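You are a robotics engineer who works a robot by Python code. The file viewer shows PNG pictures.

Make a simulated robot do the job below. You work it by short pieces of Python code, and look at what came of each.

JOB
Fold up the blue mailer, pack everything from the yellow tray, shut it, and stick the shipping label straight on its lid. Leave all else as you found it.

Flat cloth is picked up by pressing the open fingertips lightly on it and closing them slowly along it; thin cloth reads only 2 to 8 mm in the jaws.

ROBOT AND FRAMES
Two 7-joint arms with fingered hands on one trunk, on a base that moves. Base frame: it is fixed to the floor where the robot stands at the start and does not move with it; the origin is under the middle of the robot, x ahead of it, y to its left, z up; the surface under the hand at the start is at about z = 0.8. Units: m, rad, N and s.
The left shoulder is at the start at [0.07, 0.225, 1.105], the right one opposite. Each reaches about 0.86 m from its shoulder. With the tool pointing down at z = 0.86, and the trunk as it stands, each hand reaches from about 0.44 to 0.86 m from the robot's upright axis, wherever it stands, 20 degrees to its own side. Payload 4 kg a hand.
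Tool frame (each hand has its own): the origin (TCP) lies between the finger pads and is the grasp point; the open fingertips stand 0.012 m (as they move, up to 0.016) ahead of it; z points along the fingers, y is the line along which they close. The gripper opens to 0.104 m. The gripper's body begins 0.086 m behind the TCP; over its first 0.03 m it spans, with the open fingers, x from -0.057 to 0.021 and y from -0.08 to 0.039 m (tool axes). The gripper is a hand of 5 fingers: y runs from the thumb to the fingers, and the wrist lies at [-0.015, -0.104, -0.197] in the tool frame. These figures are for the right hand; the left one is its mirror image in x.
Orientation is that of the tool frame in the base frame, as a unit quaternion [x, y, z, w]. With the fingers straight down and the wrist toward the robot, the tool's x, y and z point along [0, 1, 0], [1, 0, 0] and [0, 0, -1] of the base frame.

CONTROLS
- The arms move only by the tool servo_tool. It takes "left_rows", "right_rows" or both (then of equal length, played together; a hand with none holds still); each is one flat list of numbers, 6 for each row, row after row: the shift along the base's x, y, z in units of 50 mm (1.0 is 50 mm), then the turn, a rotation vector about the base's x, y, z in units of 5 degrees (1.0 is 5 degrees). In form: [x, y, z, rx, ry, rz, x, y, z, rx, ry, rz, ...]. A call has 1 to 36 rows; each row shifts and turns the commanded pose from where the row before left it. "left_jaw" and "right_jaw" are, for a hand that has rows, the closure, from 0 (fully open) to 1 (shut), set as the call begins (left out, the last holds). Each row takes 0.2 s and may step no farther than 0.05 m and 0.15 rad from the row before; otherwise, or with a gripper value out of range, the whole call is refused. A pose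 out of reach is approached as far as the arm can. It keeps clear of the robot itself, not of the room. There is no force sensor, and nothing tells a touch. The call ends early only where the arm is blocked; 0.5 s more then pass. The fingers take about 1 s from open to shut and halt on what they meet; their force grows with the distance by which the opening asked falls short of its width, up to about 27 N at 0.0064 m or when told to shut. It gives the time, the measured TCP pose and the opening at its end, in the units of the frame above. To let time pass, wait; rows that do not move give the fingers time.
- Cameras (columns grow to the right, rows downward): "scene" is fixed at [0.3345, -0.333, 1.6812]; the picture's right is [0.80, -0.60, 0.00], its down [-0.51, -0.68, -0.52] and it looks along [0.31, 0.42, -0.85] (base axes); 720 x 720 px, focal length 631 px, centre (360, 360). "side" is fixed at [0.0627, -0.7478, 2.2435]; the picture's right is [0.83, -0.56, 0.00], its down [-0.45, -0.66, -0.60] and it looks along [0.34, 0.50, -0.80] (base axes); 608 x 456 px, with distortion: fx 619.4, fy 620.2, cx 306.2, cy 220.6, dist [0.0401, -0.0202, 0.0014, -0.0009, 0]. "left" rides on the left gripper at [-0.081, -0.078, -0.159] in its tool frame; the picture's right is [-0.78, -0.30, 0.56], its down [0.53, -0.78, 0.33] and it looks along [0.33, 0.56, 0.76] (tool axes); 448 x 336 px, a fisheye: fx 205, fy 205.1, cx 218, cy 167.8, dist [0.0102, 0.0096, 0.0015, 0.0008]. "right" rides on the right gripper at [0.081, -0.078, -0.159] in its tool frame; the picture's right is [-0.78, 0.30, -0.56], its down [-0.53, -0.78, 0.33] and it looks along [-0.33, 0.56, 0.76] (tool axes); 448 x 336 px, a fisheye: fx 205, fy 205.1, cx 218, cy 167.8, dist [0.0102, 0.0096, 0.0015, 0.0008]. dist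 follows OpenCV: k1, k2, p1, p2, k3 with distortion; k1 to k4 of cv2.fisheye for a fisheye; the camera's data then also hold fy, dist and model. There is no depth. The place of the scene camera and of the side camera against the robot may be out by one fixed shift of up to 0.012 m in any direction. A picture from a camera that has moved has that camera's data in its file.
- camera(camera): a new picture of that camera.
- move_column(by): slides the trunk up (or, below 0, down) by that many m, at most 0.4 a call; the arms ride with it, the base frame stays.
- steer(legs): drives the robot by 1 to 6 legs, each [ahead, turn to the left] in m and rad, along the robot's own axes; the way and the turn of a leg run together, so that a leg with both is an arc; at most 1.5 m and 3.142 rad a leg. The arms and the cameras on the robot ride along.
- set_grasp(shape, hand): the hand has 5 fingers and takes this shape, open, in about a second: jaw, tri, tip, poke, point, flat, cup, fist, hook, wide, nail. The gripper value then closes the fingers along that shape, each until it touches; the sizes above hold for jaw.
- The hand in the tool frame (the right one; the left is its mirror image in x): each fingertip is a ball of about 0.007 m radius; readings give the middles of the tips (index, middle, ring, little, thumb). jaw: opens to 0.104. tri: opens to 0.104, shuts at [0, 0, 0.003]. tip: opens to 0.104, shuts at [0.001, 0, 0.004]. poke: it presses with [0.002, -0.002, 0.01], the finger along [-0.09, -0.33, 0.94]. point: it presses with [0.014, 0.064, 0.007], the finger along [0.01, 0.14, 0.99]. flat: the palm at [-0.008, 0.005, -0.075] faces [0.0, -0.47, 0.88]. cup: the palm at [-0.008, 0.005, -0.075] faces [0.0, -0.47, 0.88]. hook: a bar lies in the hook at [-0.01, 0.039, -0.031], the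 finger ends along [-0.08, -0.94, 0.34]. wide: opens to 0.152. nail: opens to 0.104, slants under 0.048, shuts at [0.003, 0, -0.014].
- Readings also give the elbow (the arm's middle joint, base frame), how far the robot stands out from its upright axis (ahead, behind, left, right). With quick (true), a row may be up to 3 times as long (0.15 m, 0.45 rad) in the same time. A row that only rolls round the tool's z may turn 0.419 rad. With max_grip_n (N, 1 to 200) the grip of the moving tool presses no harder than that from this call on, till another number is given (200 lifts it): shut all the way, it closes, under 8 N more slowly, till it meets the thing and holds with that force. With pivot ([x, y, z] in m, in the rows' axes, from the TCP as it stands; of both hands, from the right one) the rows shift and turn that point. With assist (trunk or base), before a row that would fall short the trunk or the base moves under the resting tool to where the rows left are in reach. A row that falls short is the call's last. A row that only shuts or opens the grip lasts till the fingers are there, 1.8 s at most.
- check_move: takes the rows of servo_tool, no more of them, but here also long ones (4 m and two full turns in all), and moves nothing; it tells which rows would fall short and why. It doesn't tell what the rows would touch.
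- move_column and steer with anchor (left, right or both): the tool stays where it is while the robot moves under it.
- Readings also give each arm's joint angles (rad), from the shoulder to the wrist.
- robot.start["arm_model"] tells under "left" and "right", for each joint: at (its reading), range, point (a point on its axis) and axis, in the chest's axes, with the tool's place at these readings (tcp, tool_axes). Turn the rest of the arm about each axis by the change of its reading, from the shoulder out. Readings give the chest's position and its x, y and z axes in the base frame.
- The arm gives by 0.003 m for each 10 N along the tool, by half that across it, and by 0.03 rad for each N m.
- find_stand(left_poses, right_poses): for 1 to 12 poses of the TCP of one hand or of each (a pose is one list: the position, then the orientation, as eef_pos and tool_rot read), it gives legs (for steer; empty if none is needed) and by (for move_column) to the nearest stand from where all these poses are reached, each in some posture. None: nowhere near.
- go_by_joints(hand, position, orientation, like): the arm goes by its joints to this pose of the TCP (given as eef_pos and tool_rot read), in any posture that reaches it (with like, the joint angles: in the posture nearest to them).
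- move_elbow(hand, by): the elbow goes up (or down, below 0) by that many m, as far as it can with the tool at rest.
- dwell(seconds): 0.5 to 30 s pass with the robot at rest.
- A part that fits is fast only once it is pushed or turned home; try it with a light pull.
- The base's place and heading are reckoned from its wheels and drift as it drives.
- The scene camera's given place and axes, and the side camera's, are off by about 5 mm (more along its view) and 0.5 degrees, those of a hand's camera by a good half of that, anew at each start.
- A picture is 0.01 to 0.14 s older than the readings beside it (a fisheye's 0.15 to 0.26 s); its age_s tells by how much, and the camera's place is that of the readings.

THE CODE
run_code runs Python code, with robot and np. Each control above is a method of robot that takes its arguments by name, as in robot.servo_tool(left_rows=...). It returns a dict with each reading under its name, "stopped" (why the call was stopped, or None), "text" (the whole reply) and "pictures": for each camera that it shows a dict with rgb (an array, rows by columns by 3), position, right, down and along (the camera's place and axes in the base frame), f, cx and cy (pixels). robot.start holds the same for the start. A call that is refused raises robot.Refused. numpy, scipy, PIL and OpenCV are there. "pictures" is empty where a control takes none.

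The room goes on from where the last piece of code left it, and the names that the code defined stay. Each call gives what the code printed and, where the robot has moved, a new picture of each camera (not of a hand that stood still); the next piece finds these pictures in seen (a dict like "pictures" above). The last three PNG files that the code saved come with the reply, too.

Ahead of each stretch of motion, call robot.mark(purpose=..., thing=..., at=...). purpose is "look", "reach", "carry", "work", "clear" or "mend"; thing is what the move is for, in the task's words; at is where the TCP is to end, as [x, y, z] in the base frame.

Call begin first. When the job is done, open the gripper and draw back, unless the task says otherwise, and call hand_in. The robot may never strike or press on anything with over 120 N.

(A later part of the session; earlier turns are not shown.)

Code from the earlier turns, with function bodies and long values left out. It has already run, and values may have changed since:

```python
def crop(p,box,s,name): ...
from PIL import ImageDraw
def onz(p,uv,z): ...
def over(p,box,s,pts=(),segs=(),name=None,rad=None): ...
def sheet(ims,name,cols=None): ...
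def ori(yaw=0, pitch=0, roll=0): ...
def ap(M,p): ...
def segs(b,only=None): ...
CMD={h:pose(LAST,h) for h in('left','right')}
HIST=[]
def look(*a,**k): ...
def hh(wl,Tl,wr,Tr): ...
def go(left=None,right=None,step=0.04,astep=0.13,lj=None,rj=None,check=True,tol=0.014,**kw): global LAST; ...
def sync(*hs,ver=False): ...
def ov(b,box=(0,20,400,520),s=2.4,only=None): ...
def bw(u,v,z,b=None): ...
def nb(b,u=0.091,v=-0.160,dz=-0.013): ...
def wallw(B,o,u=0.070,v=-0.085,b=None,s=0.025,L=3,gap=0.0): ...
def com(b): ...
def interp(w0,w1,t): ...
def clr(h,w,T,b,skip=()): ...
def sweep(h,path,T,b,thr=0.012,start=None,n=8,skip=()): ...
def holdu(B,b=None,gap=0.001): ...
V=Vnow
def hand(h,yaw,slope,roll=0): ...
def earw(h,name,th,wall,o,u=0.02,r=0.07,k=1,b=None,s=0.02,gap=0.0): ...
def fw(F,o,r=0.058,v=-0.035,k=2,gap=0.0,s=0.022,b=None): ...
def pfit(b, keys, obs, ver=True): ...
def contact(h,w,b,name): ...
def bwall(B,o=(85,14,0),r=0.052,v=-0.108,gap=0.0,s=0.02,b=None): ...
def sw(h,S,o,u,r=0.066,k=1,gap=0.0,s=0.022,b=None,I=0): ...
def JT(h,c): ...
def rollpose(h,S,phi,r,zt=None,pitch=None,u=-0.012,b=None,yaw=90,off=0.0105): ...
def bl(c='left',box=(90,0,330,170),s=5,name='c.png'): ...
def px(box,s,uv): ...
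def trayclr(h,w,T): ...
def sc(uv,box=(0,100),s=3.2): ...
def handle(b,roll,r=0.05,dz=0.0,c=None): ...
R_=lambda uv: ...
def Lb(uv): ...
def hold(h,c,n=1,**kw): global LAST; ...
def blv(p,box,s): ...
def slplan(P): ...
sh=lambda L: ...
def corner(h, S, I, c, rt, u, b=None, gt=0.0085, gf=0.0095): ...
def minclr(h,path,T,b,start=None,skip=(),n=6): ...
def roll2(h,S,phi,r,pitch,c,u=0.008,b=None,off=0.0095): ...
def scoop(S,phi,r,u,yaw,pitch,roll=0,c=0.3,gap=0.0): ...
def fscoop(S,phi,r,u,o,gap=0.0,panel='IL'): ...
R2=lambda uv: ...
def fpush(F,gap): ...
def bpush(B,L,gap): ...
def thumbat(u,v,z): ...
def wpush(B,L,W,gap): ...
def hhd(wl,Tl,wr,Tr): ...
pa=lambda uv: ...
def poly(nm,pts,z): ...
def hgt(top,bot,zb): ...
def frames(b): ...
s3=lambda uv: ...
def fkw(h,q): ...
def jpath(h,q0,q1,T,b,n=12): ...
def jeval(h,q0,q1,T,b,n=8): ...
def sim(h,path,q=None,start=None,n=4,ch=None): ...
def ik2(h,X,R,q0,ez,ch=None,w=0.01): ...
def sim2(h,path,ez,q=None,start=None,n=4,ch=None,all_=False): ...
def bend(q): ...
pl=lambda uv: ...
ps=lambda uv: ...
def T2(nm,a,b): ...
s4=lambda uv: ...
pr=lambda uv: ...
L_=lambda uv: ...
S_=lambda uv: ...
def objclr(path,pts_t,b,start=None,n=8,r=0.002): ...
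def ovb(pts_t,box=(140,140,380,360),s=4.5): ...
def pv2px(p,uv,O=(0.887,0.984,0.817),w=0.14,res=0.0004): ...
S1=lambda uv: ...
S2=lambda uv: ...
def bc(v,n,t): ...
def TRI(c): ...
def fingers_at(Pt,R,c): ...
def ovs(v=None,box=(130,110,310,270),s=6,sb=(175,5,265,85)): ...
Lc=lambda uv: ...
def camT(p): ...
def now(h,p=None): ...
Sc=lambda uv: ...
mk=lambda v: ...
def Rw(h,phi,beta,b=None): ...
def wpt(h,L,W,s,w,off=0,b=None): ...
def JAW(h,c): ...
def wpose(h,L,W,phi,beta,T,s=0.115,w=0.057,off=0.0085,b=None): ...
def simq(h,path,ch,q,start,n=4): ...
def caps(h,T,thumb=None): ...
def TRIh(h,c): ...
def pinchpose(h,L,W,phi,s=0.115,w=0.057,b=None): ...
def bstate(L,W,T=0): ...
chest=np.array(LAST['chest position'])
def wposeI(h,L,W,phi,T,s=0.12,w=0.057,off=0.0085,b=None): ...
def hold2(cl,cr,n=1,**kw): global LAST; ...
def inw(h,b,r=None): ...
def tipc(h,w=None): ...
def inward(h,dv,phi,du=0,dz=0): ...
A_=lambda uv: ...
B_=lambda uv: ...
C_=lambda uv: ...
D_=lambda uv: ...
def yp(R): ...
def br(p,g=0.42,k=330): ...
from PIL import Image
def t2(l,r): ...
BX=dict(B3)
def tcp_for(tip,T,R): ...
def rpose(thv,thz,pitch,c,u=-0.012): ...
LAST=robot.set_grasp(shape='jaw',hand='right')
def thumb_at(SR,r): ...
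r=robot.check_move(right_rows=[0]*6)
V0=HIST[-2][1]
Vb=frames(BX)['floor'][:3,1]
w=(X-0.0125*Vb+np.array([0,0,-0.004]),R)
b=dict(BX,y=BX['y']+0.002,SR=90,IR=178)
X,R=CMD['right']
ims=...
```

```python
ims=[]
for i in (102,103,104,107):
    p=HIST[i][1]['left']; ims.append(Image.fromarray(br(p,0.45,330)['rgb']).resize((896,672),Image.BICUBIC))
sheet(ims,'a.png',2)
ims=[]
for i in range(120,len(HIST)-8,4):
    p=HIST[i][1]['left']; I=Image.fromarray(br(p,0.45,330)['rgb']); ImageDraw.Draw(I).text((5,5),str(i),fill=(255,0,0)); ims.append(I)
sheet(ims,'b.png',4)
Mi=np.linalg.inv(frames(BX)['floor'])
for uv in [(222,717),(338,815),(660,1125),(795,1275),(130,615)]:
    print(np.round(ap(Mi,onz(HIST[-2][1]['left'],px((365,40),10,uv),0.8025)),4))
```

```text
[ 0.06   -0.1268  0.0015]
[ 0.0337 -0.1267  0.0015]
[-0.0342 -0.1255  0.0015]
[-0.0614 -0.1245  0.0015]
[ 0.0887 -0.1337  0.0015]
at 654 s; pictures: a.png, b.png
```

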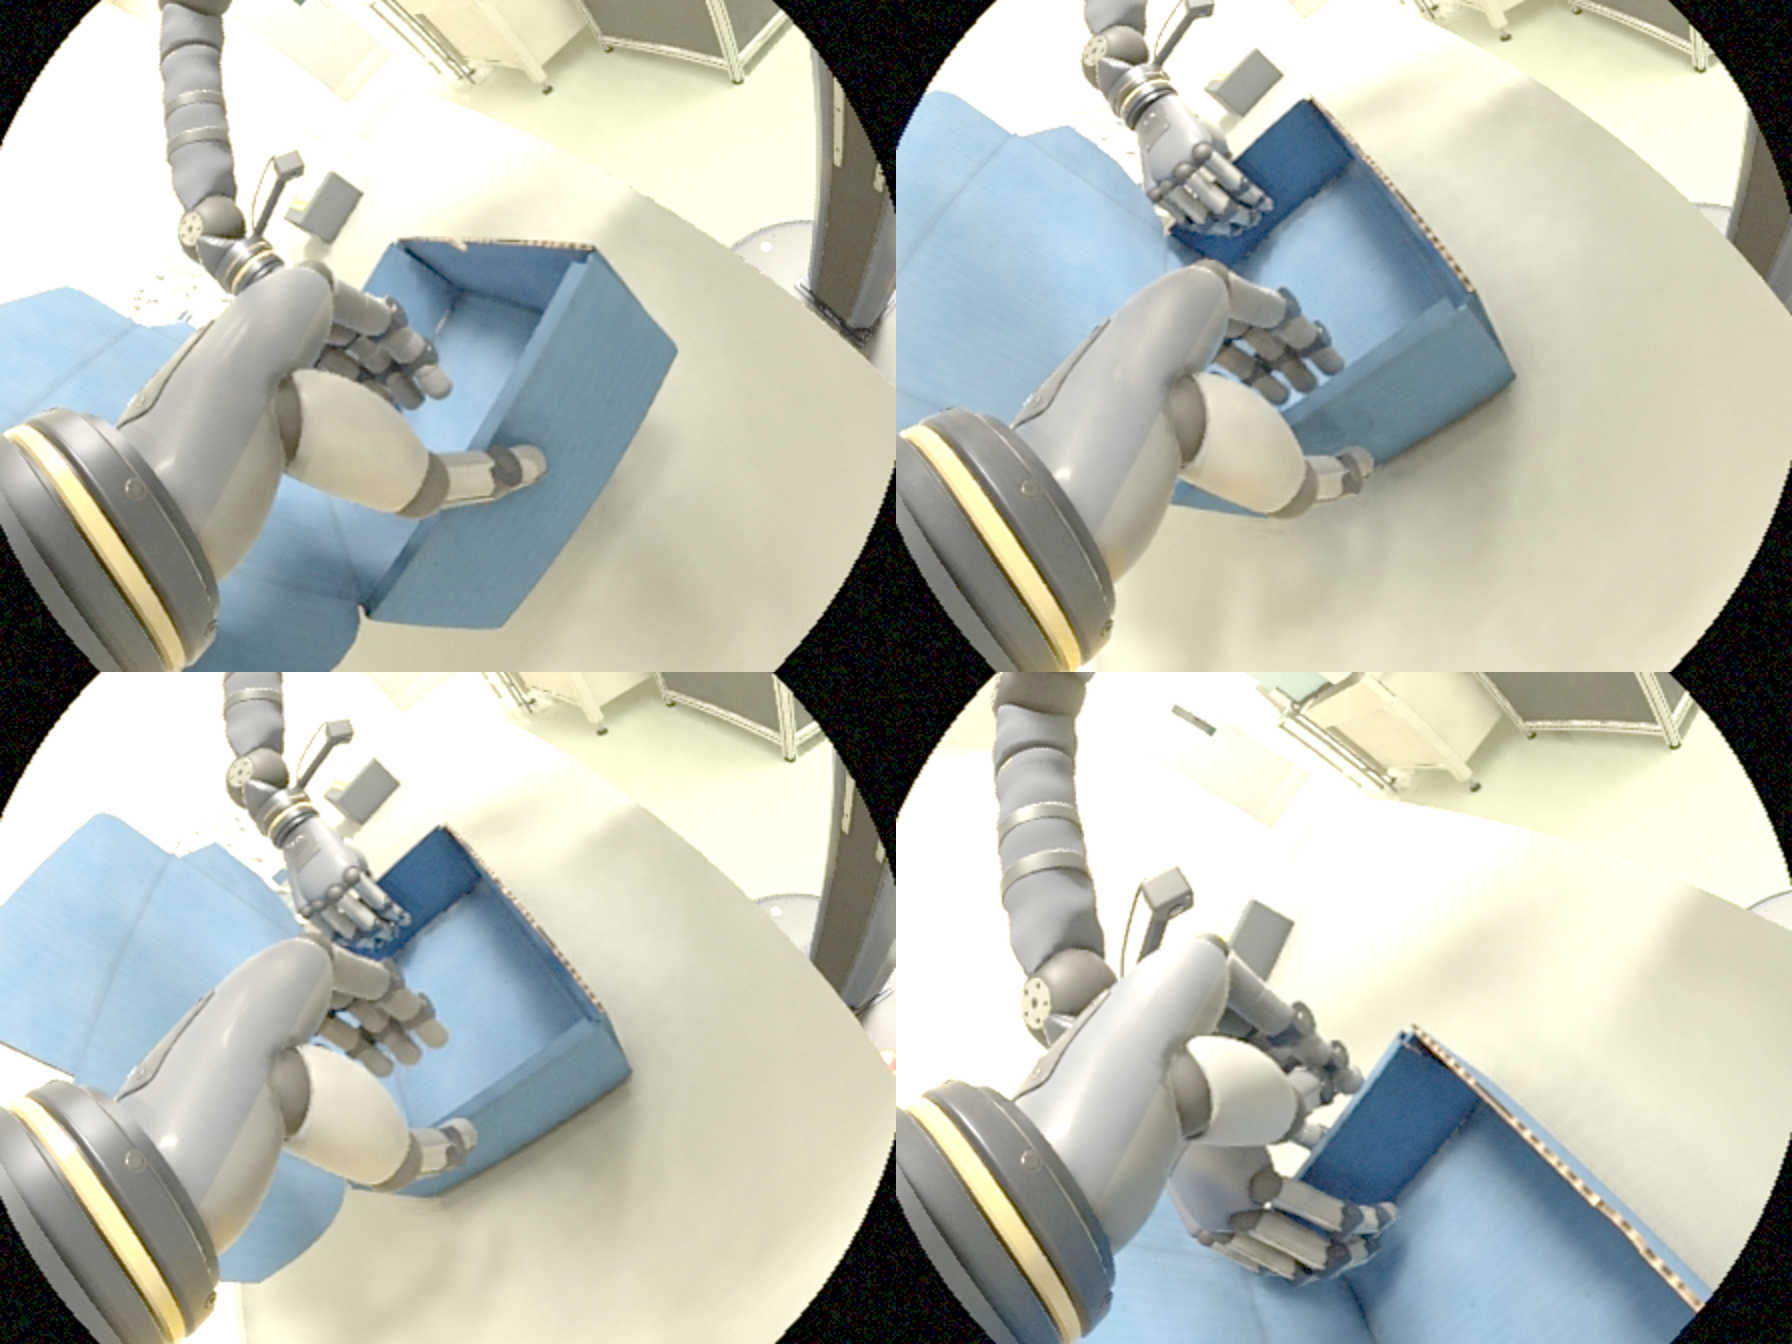

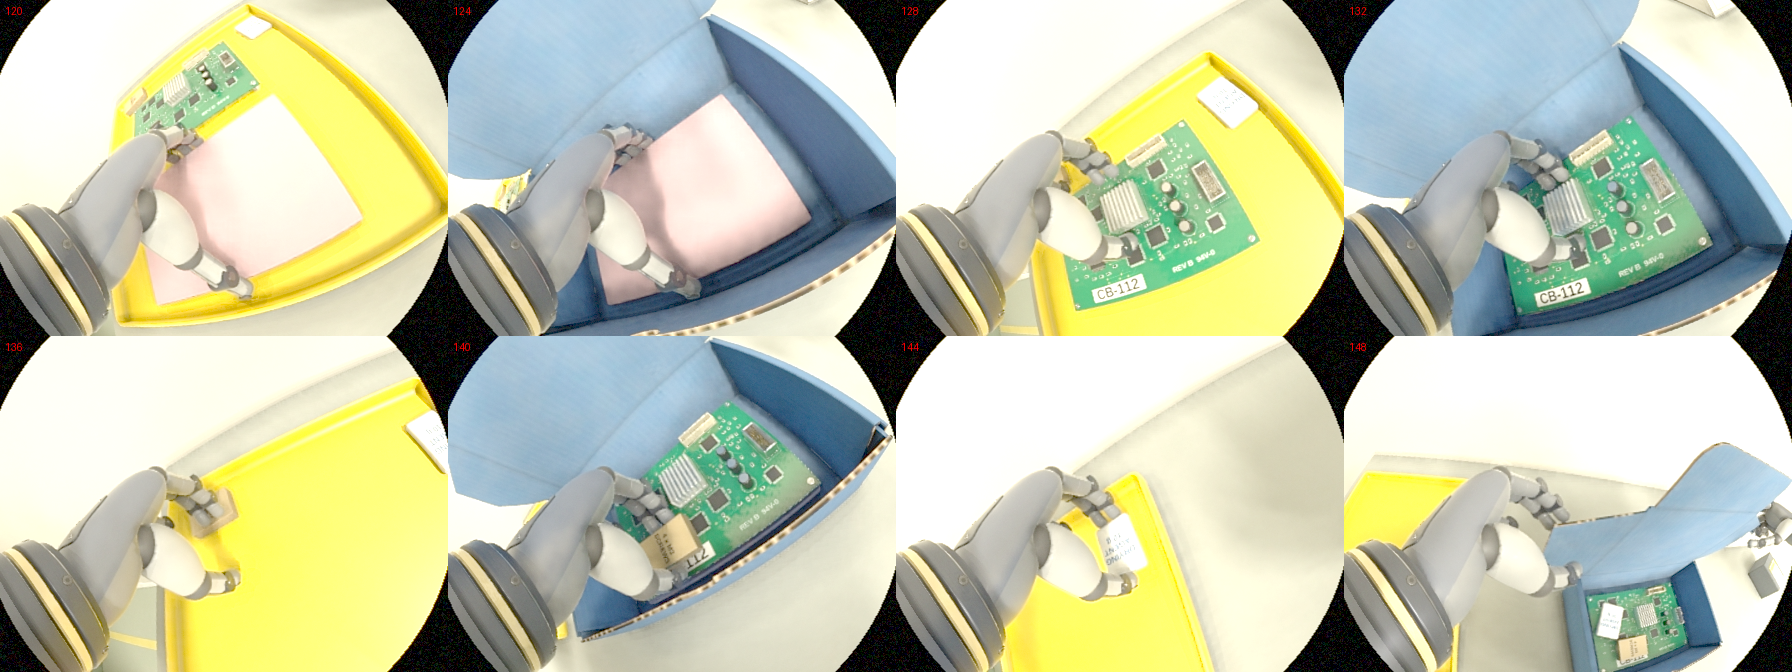

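```python
ims=[Image.fromarray(br(HIST[124][1]['left'],0.45,330)['rgb']).crop((250,5,448,230)).resize((891,1012),Image.BICUBIC),
     Image.fromarray(br(HIST[140][1]['left'],0.45,330)['rgb']).crop((250,0,448,225)).resize((891,1012),Image.BICUBIC)]
sheet(ims,'a.png')
ims=[Image.fromarray(br(HIST[i][1]['left'],0.45,330)['rgb']).crop((180,40,330,160)).resize((900,720),Image.BICUBIC) for i in (103,104)]
ims+=[Image.fromarray(br(HIST[i][1]['left'],0.45,330)['rgb']).crop((180,160,330,280)).resize((900,720),Image.BICUBIC) for i in (105,107)]
sheet(ims,'b.png',2)
ims=[Image.fromarray(br(HIST[i][1]['right'],0.55,300)['rgb']).crop((110,100,230,220)).resize((600,600),Image.BICUBIC) for i in (101,103,105,106,107,-1)]
sheet(ims,'c.png',3)
```

```text
at 654 s; pictures: a.png, b.png, c.png
```

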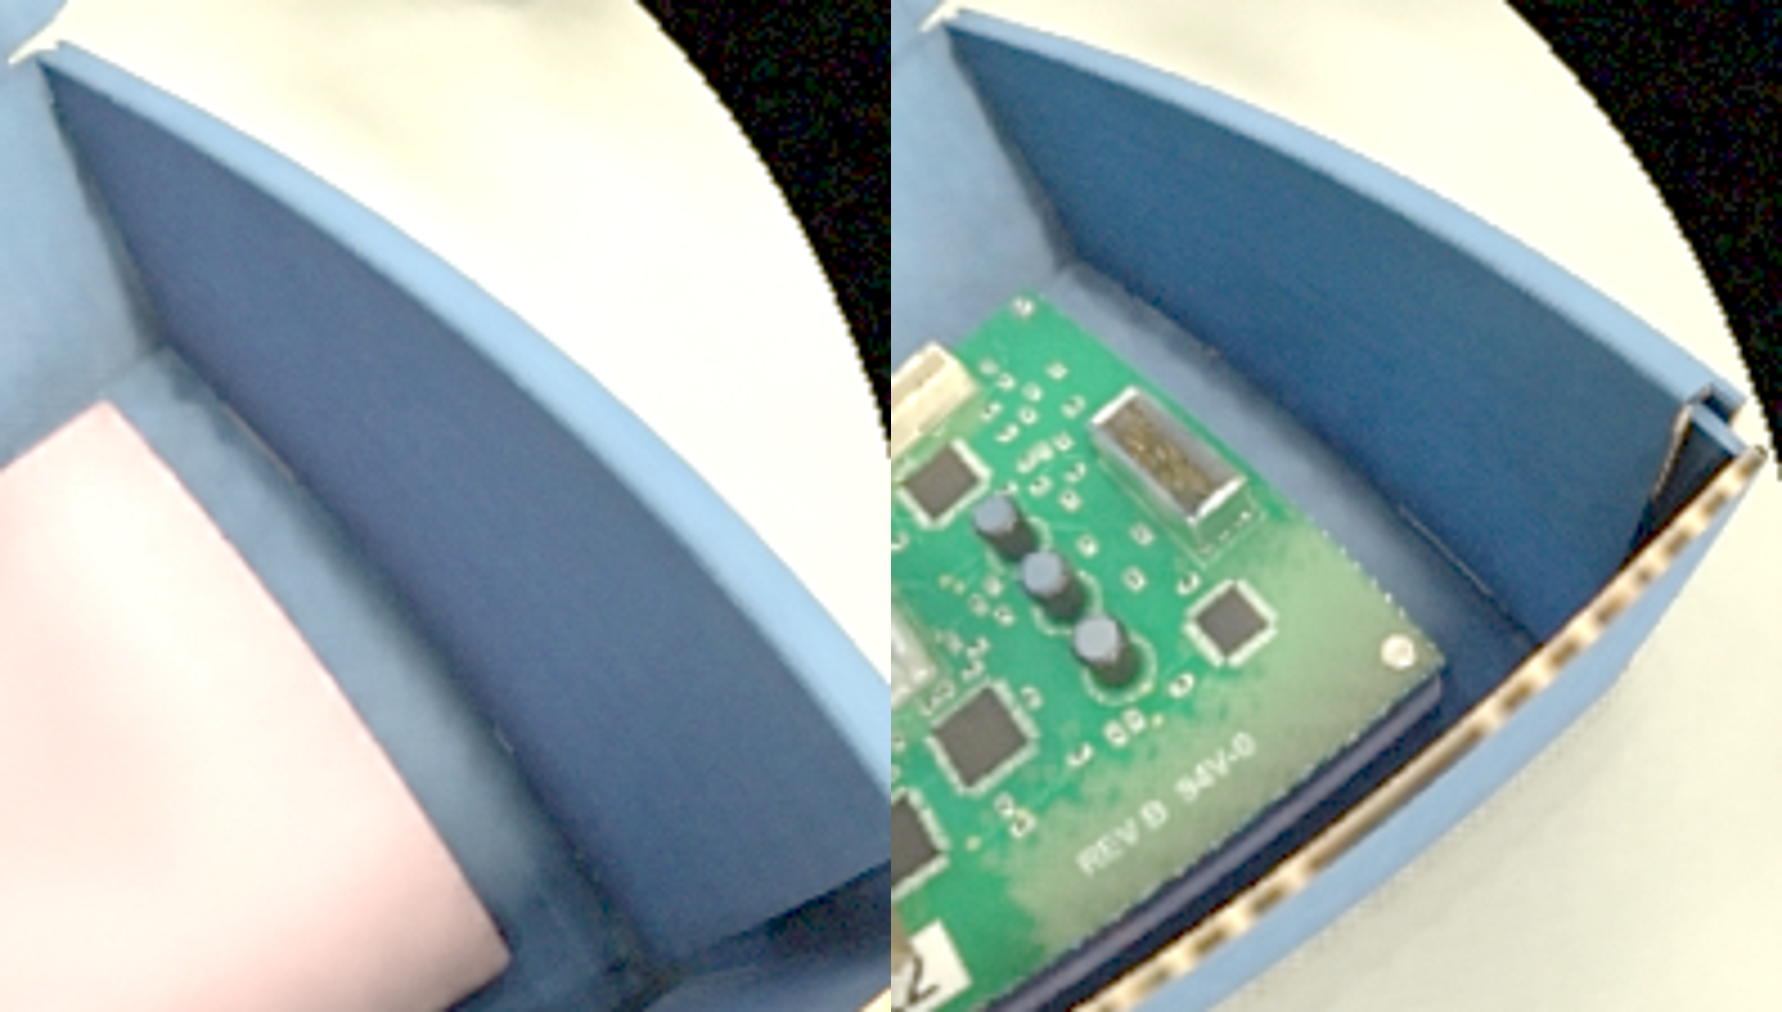

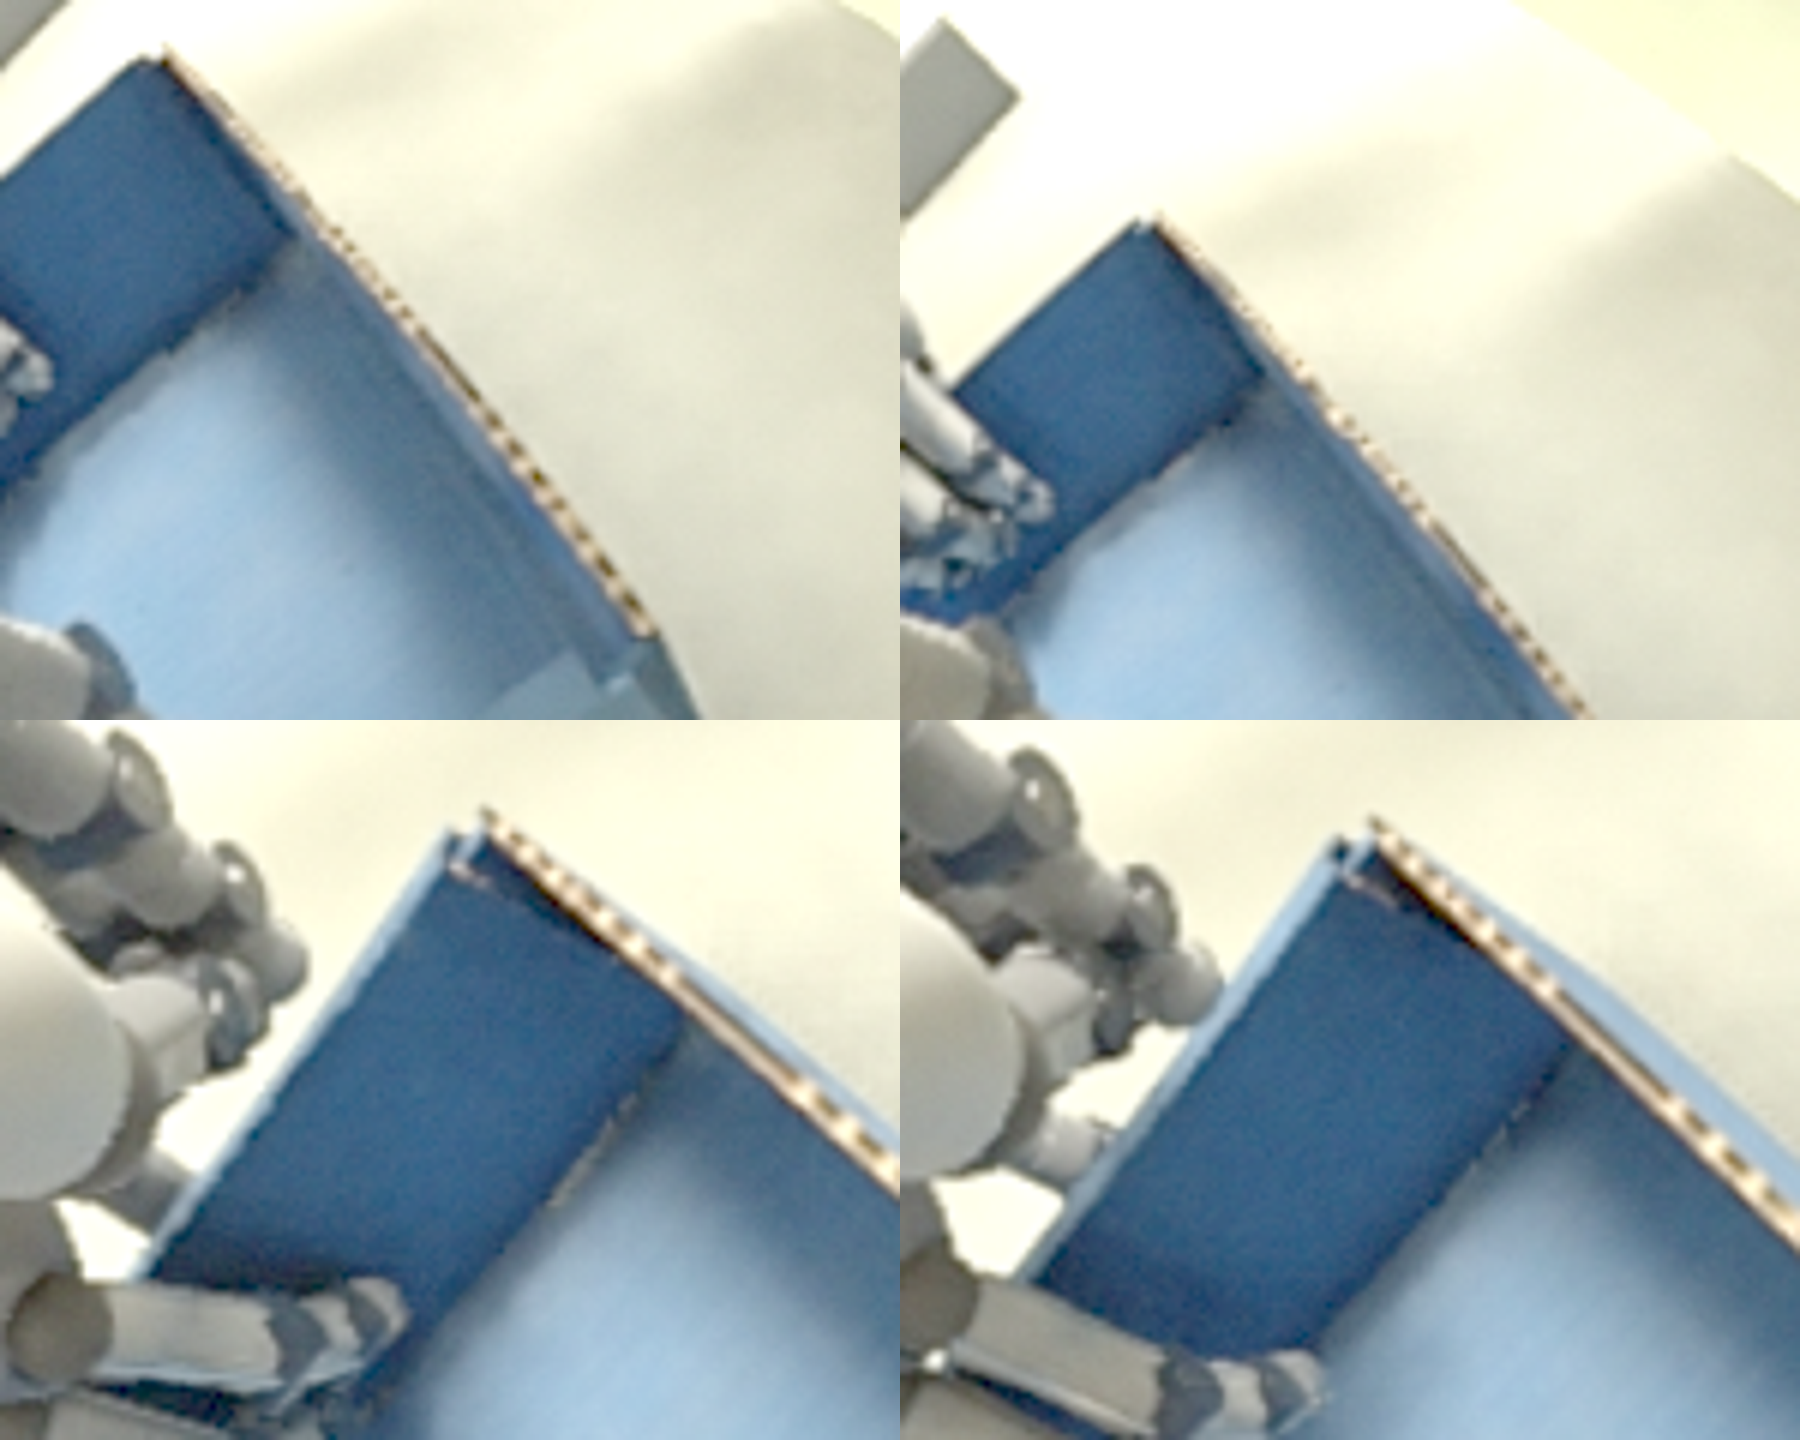

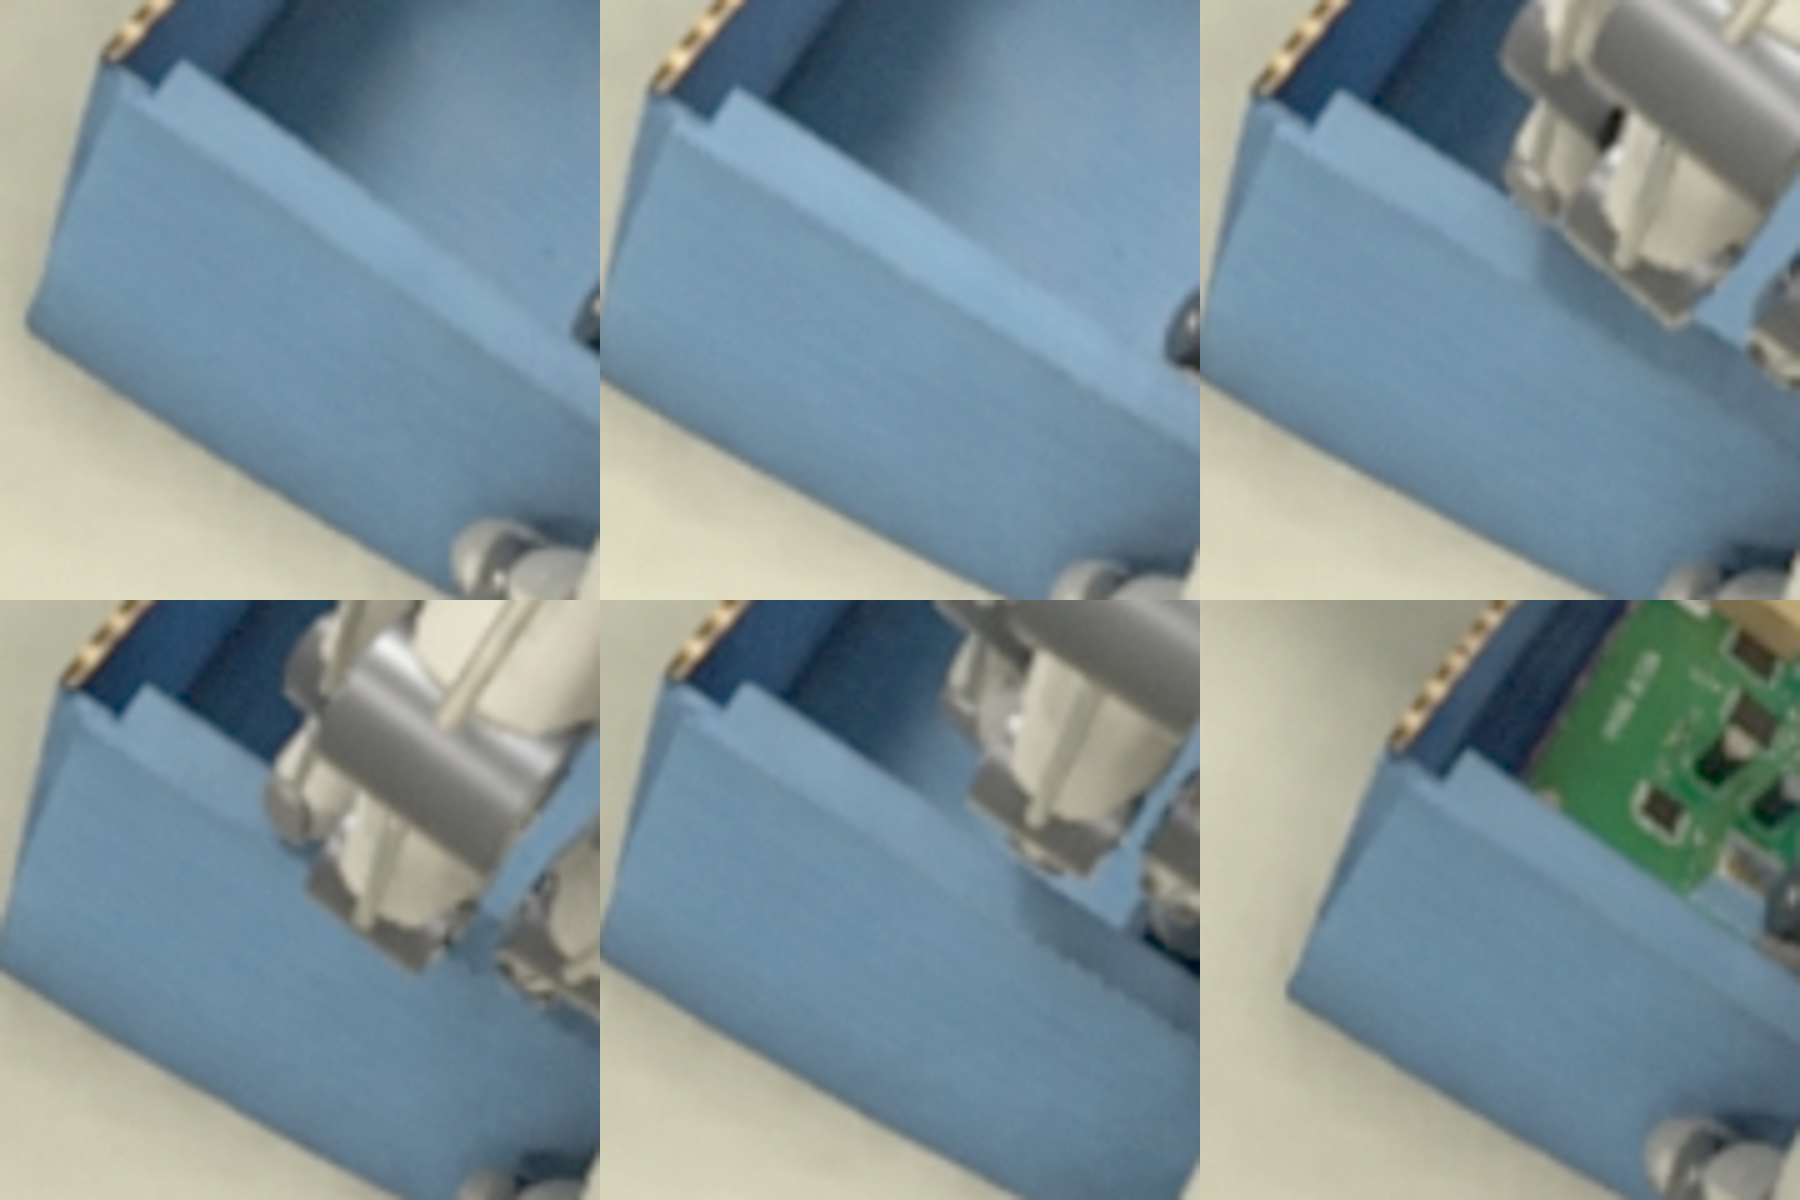

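```python
obs=[]
bb=dict(BX,SR=90,IR=180)
# refit box from the hand cameras
over(V['left'],(180,0,448,336),4,np.zeros((0,3)),segs(bb),'a.png',rad=.007); over(V['right'],(100,20,360,280),5,np.zeros((0,3)),segs(bb),'b.png',rad=.007)
wRn=now('right'); TRn=np.array(LAST['right_fingertips']); TL1=TRIh('left',1)
for yaw,pit,rol in [(6,25,-15),(-20,20,-10),(-40,15,0),(-50,10,10),(-60,10,15),(-70,10,20),(-45,20,10),(-30,25,0)]:
    R=ori(yaw,pit,rol); X=bw(-0.058,-0.130,0.895)-R@np.array([0,0,0.004])
    mid=(bw(-0.02,0.13,0.95),interp(CMD['left'],(X,R),0.3)[1])
    o=simq('left',[mid,(X,R)],chest,LAST['left_joint angles'],CMD['left'],6)[-1]
    print((yaw,pit,rol),hh((X,R),TL1,wRn,TRn),np.round(o[0],2),round(o[1]*1e3,1),np.round(o[2],2),[np.round(ap(np.linalg.inv(frames(BX)['floor']),X+R@TL1[k]),3).tolist() for k in (0,1,4)])
```

```text
(6, 25, -15) f1-palm -5 [ 0.59  0.05 -1.73  1.75 -0.52 -1.77  1.95] 0.0 [0.43 0.58 1.04] [[-0.052, -0.138, 0.099], [-0.052, -0.122, 0.095], [-0.065, -0.131, 0.092]]
(-20, 20, -10) f1-palm -14 [ 0.78  0.25 -1.78  1.93 -0.3  -1.38  1.72] 0.0 [0.47 0.65 1.08] [[-0.056, -0.14, 0.098], [-0.048, -0.126, 0.095], [-0.064, -0.127, 0.092]]
(-40, 15, 0) f1-palm -12 [ 0.97  0.28 -1.86  1.95 -0.06 -1.15  1.44] 0.0 [0.51 0.65 1.12] [[-0.06, -0.141, 0.096], [-0.047, -0.129, 0.096], [-0.063, -0.125, 0.093]]
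(-50, 10, 10) f2-palm -5 [ 1.06  0.22 -1.9   1.93  0.09 -1.16  1.23] 0.0 [0.53 0.63 1.15] [[-0.062, -0.141, 0.094], [-0.048, -0.131, 0.096], [-0.062, -0.124, 0.093]]
(-60, 10, 15) f2-palm -2 [ 1.12  0.23 -1.96  1.94  0.08 -1.06  1.11] 0.0 [0.54 0.64 1.16] [[-0.063, -0.14, 0.093], [-0.048, -0.133, 0.097], [-0.061, -0.124, 0.093]]
(-70, 10, 20) f2-palm 3 [ 1.17  0.23 -2.02  1.94  0.05 -0.96  1.02] 0.0 [0.55 0.64 1.18] [[-0.065, -0.139, 0.092], [-0.049, -0.135, 0.098], [-0.059, -0.123, 0.093]]
(-45, 20, 10) f1-palm -3 [ 0.94  0.26 -1.9   1.95 -0.22 -1.2   1.33] 0.0 [0.51 0.65 1.11] [[-0.061, -0.141, 0.095], [-0.048, -0.13, 0.097], [-0.062, -0.125, 0.092]]
(-30, 25, 0) f1-palm -8 [ 0.8   0.26 -1.84  1.93 -0.39 -1.33  1.56] 0.0 [0.48 0.65 1.08] [[-0.058, -0.141, 0.097], [-0.048, -0.127, 0.097], [-0.063, -0.126, 0.091]]
at 654 s; pictures: a.png, b.png
```

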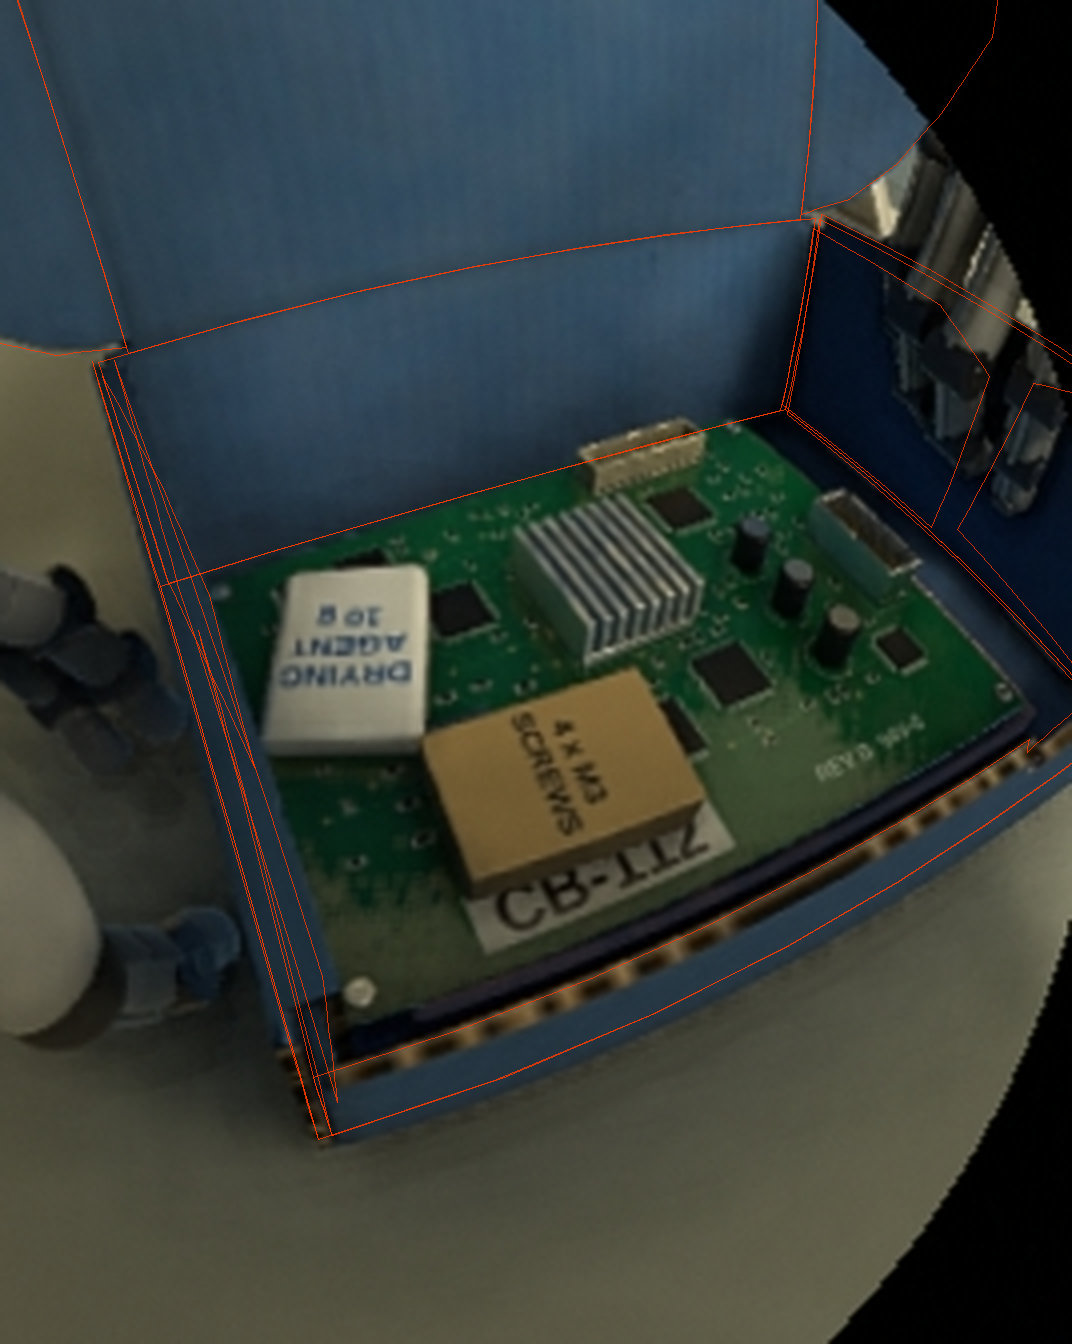

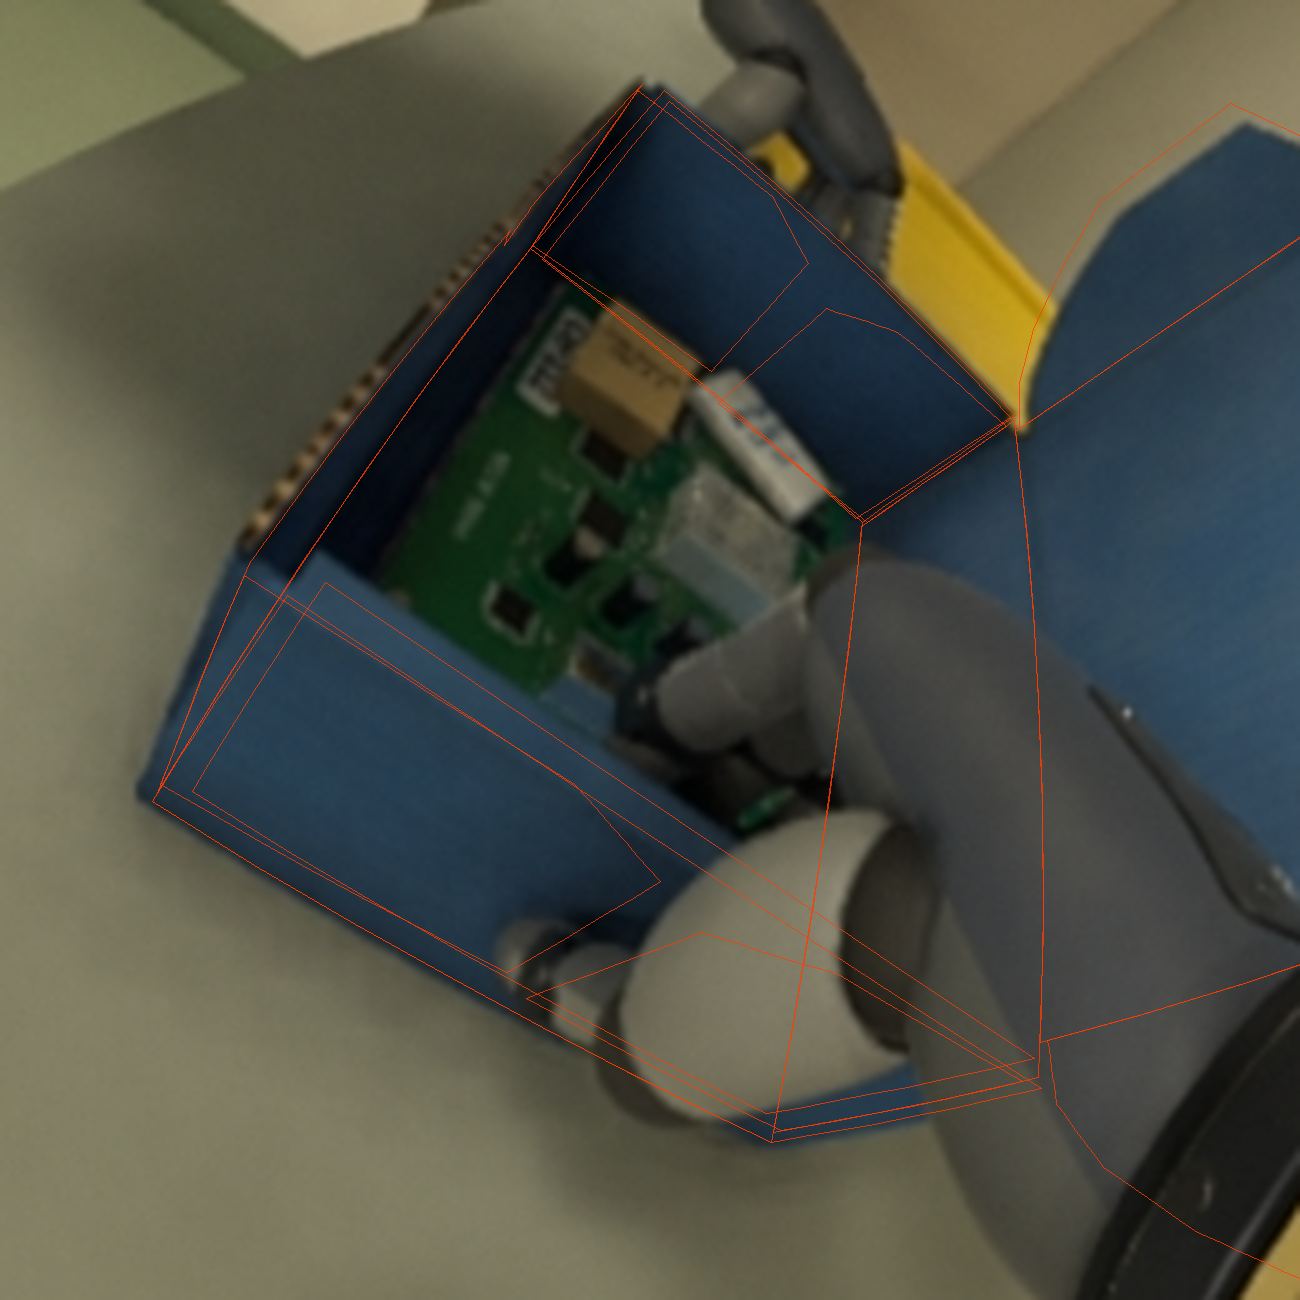

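```python
for yaw,pit,rol in [(-45,25,20),(-55,22,25),(-35,30,15),(-65,18,28),(-20,35,5),(-50,28,22)]:
    R=ori(yaw,pit,rol); X=bw(-0.067,-0.1305,0.895)-R@TL1[4]
    mid=(bw(-0.03,0.13,0.95),interp(CMD['left'],(X,R),0.3)[1])
    o=simq('left',[mid,(X,R)],chest,LAST['left_joint angles'],CMD['left'],6)[-1]
    c=clr('left',(X,R),TL1,bb)
    print((yaw,pit,rol),hh((X,R),TL1,wRn,TRn),np.round(o[0],2),round(o[1]*1e3,1),np.round(o[2],2),[np.round(ap(np.linalg.inv(frames(BX)['floor']),X+R@TL1[k]),3).tolist() for k in (0,1,4)],{k:(round(v[0]*1e3),v[1]) for k,v in c.items() if v[0]<0.012})
```

```text
(-45, 25, 20) f1-th 11 [ 0.86  0.21 -1.93  1.92 -0.4  -1.31  1.22] 0.0 [0.49 0.63 1.09] [[-0.067, -0.147, 0.096], [-0.054, -0.137, 0.102], [-0.067, -0.131, 0.094]] {'EFR': (6, 'tht'), 'SR': (2, 'tht'), 'IR': (2, 'tht')}
(-55, 22, 25) f2-palm 17 [ 0.93  0.22 -1.97  1.94 -0.34 -1.21  1.11] 0.0 [0.51 0.64 1.11] [[-0.07, -0.147, 0.095], [-0.056, -0.14, 0.101], [-0.067, -0.131, 0.094]] {'EFR': (6, 'tht'), 'SR': (2, 'tht'), 'IR': (2, 'tht')}
(-35, 30, 15) f1-palm 8 [ 0.78  0.19 -1.9   1.89 -0.52 -1.4   1.35] 0.0 [0.47 0.63 1.07] [[-0.065, -0.146, 0.098], [-0.054, -0.134, 0.102], [-0.067, -0.131, 0.094]] {'EFR': (6, 'tht'), 'SR': (2, 'tht'), 'IR': (2, 'tht')}
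(-65, 18, 28) f2-palm 18 [ 1.02  0.23 -2.    1.95 -0.26 -1.1   1.01] 0.0 [0.52 0.64 1.13] [[-0.072, -0.146, 0.093], [-0.058, -0.142, 0.101], [-0.067, -0.131, 0.094]] {'EFR': (6, 'tht'), 'SR': (2, 'tht'), 'IR': (2, 'tht')}
(-20, 35, 5) f1-palm 5 [ 0.66  0.15 -1.86  1.81 -0.67 -1.55  1.56] 0.0 [0.44 0.61 1.05] [[-0.061, -0.144, 0.101], [-0.053, -0.129, 0.102], [-0.067, -0.131, 0.094]] {'EFR': (6, 'tht'), 'SR': (2, 'tht'), 'IR': (2, 'tht')}
(-50, 28, 22) f1-th 17 [ 0.87  0.26 -1.95  1.93 -0.49 -1.2   1.21] 0.0 [0.49 0.65 1.1 ] [[-0.069, -0.147, 0.096], [-0.056, -0.138, 0.102], [-0.067, -0.131, 0.094]] {'EFR': (6, 'tht'), 'SR': (2, 'tht'), 'IR': (2, 'tht')}
at 654 s; pictures: none, as the robot has not moved
```

```python
Rp=ori(-52,23,22); Xp=bw(-0.067,-0.130,0.895)-Rp@TL1[4]
X,R=CMD['left']
a1=(X+0.006*Vb+np.array([0,0,0.09]),interp(CMD['left'],(Xp,Rp),0.15)[1])
a2=(bw(-0.055,0.03,0.935),interp(CMD['left'],(Xp,Rp),0.6)[1])
a3=(Xp+np.array([0,0,0.012]),Rp)
sweep('left',[a1,a2,a3],TRIh('left',0.8),bb,0.015); sim('left',[a1,a2,a3])
print([hh(interp(a2,a3,t),TL1,wRn,TRn) for t in (0,.25,.5,.75,1)])
robot.mark(purpose='mend',thing='top of the right side wall',at=[float(x) for x in Xp])
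go(left=[a1,a2,a3],step=0.04,astep=0.14,lj=1.0,max_grip_n=27)
look(bb); ov(bb,(120,100,420,400),3.2)
```

```text
l 0 [0.56  0.539 0.91 ] EFL:f0 11o@0.1 | EBL:f0 11o@0.1 | SL:f0 1o@0.1 | IL:f0 7i@0.1
l 1 [0.532 0.409 0.935] SL:tht 14o@0.1 | IL:tht 15i@0.2
l 2 [0.539 0.243 0.913] SR:tht 15i@1.0 | IR:tht 12o@1.0
[0.56  0.539 0.91 ] [ 0.73  1.16 -1.77  2.29 -0.5  -0.99  2.11] 0.0 el [0.36 0.88 1.2 ]
[0.532 0.409 0.935] [ 0.82  0.78 -1.88  2.33 -0.5  -1.24  1.52] 0.0 el [0.43 0.8  1.14]
[0.539 0.243 0.913] [ 0.93  0.24 -1.93  1.97 -0.33 -1.23  1.14] 0.0 el [0.51 0.64 1.11]
['f0-palm 111', 'f0-palm 72', 'f0-palm 37', 'f1-palm 9', 'f1-th 15']
13 rows: every row is in reach
left t 657.3 pos [0.5363 0.2414 0.9094] err mm [-2.4 -1.4 -3.1] deg [ 0.1 -0.4  0.2] gap 0.0001 q [0.922, 0.237, -1.936, 1.965, -0.339, -1.237, 1.141] el [0.5039, 0.6423, 1.1093]
at 657 s; pictures: scene, left, side, c.png, a.png, b.png
```

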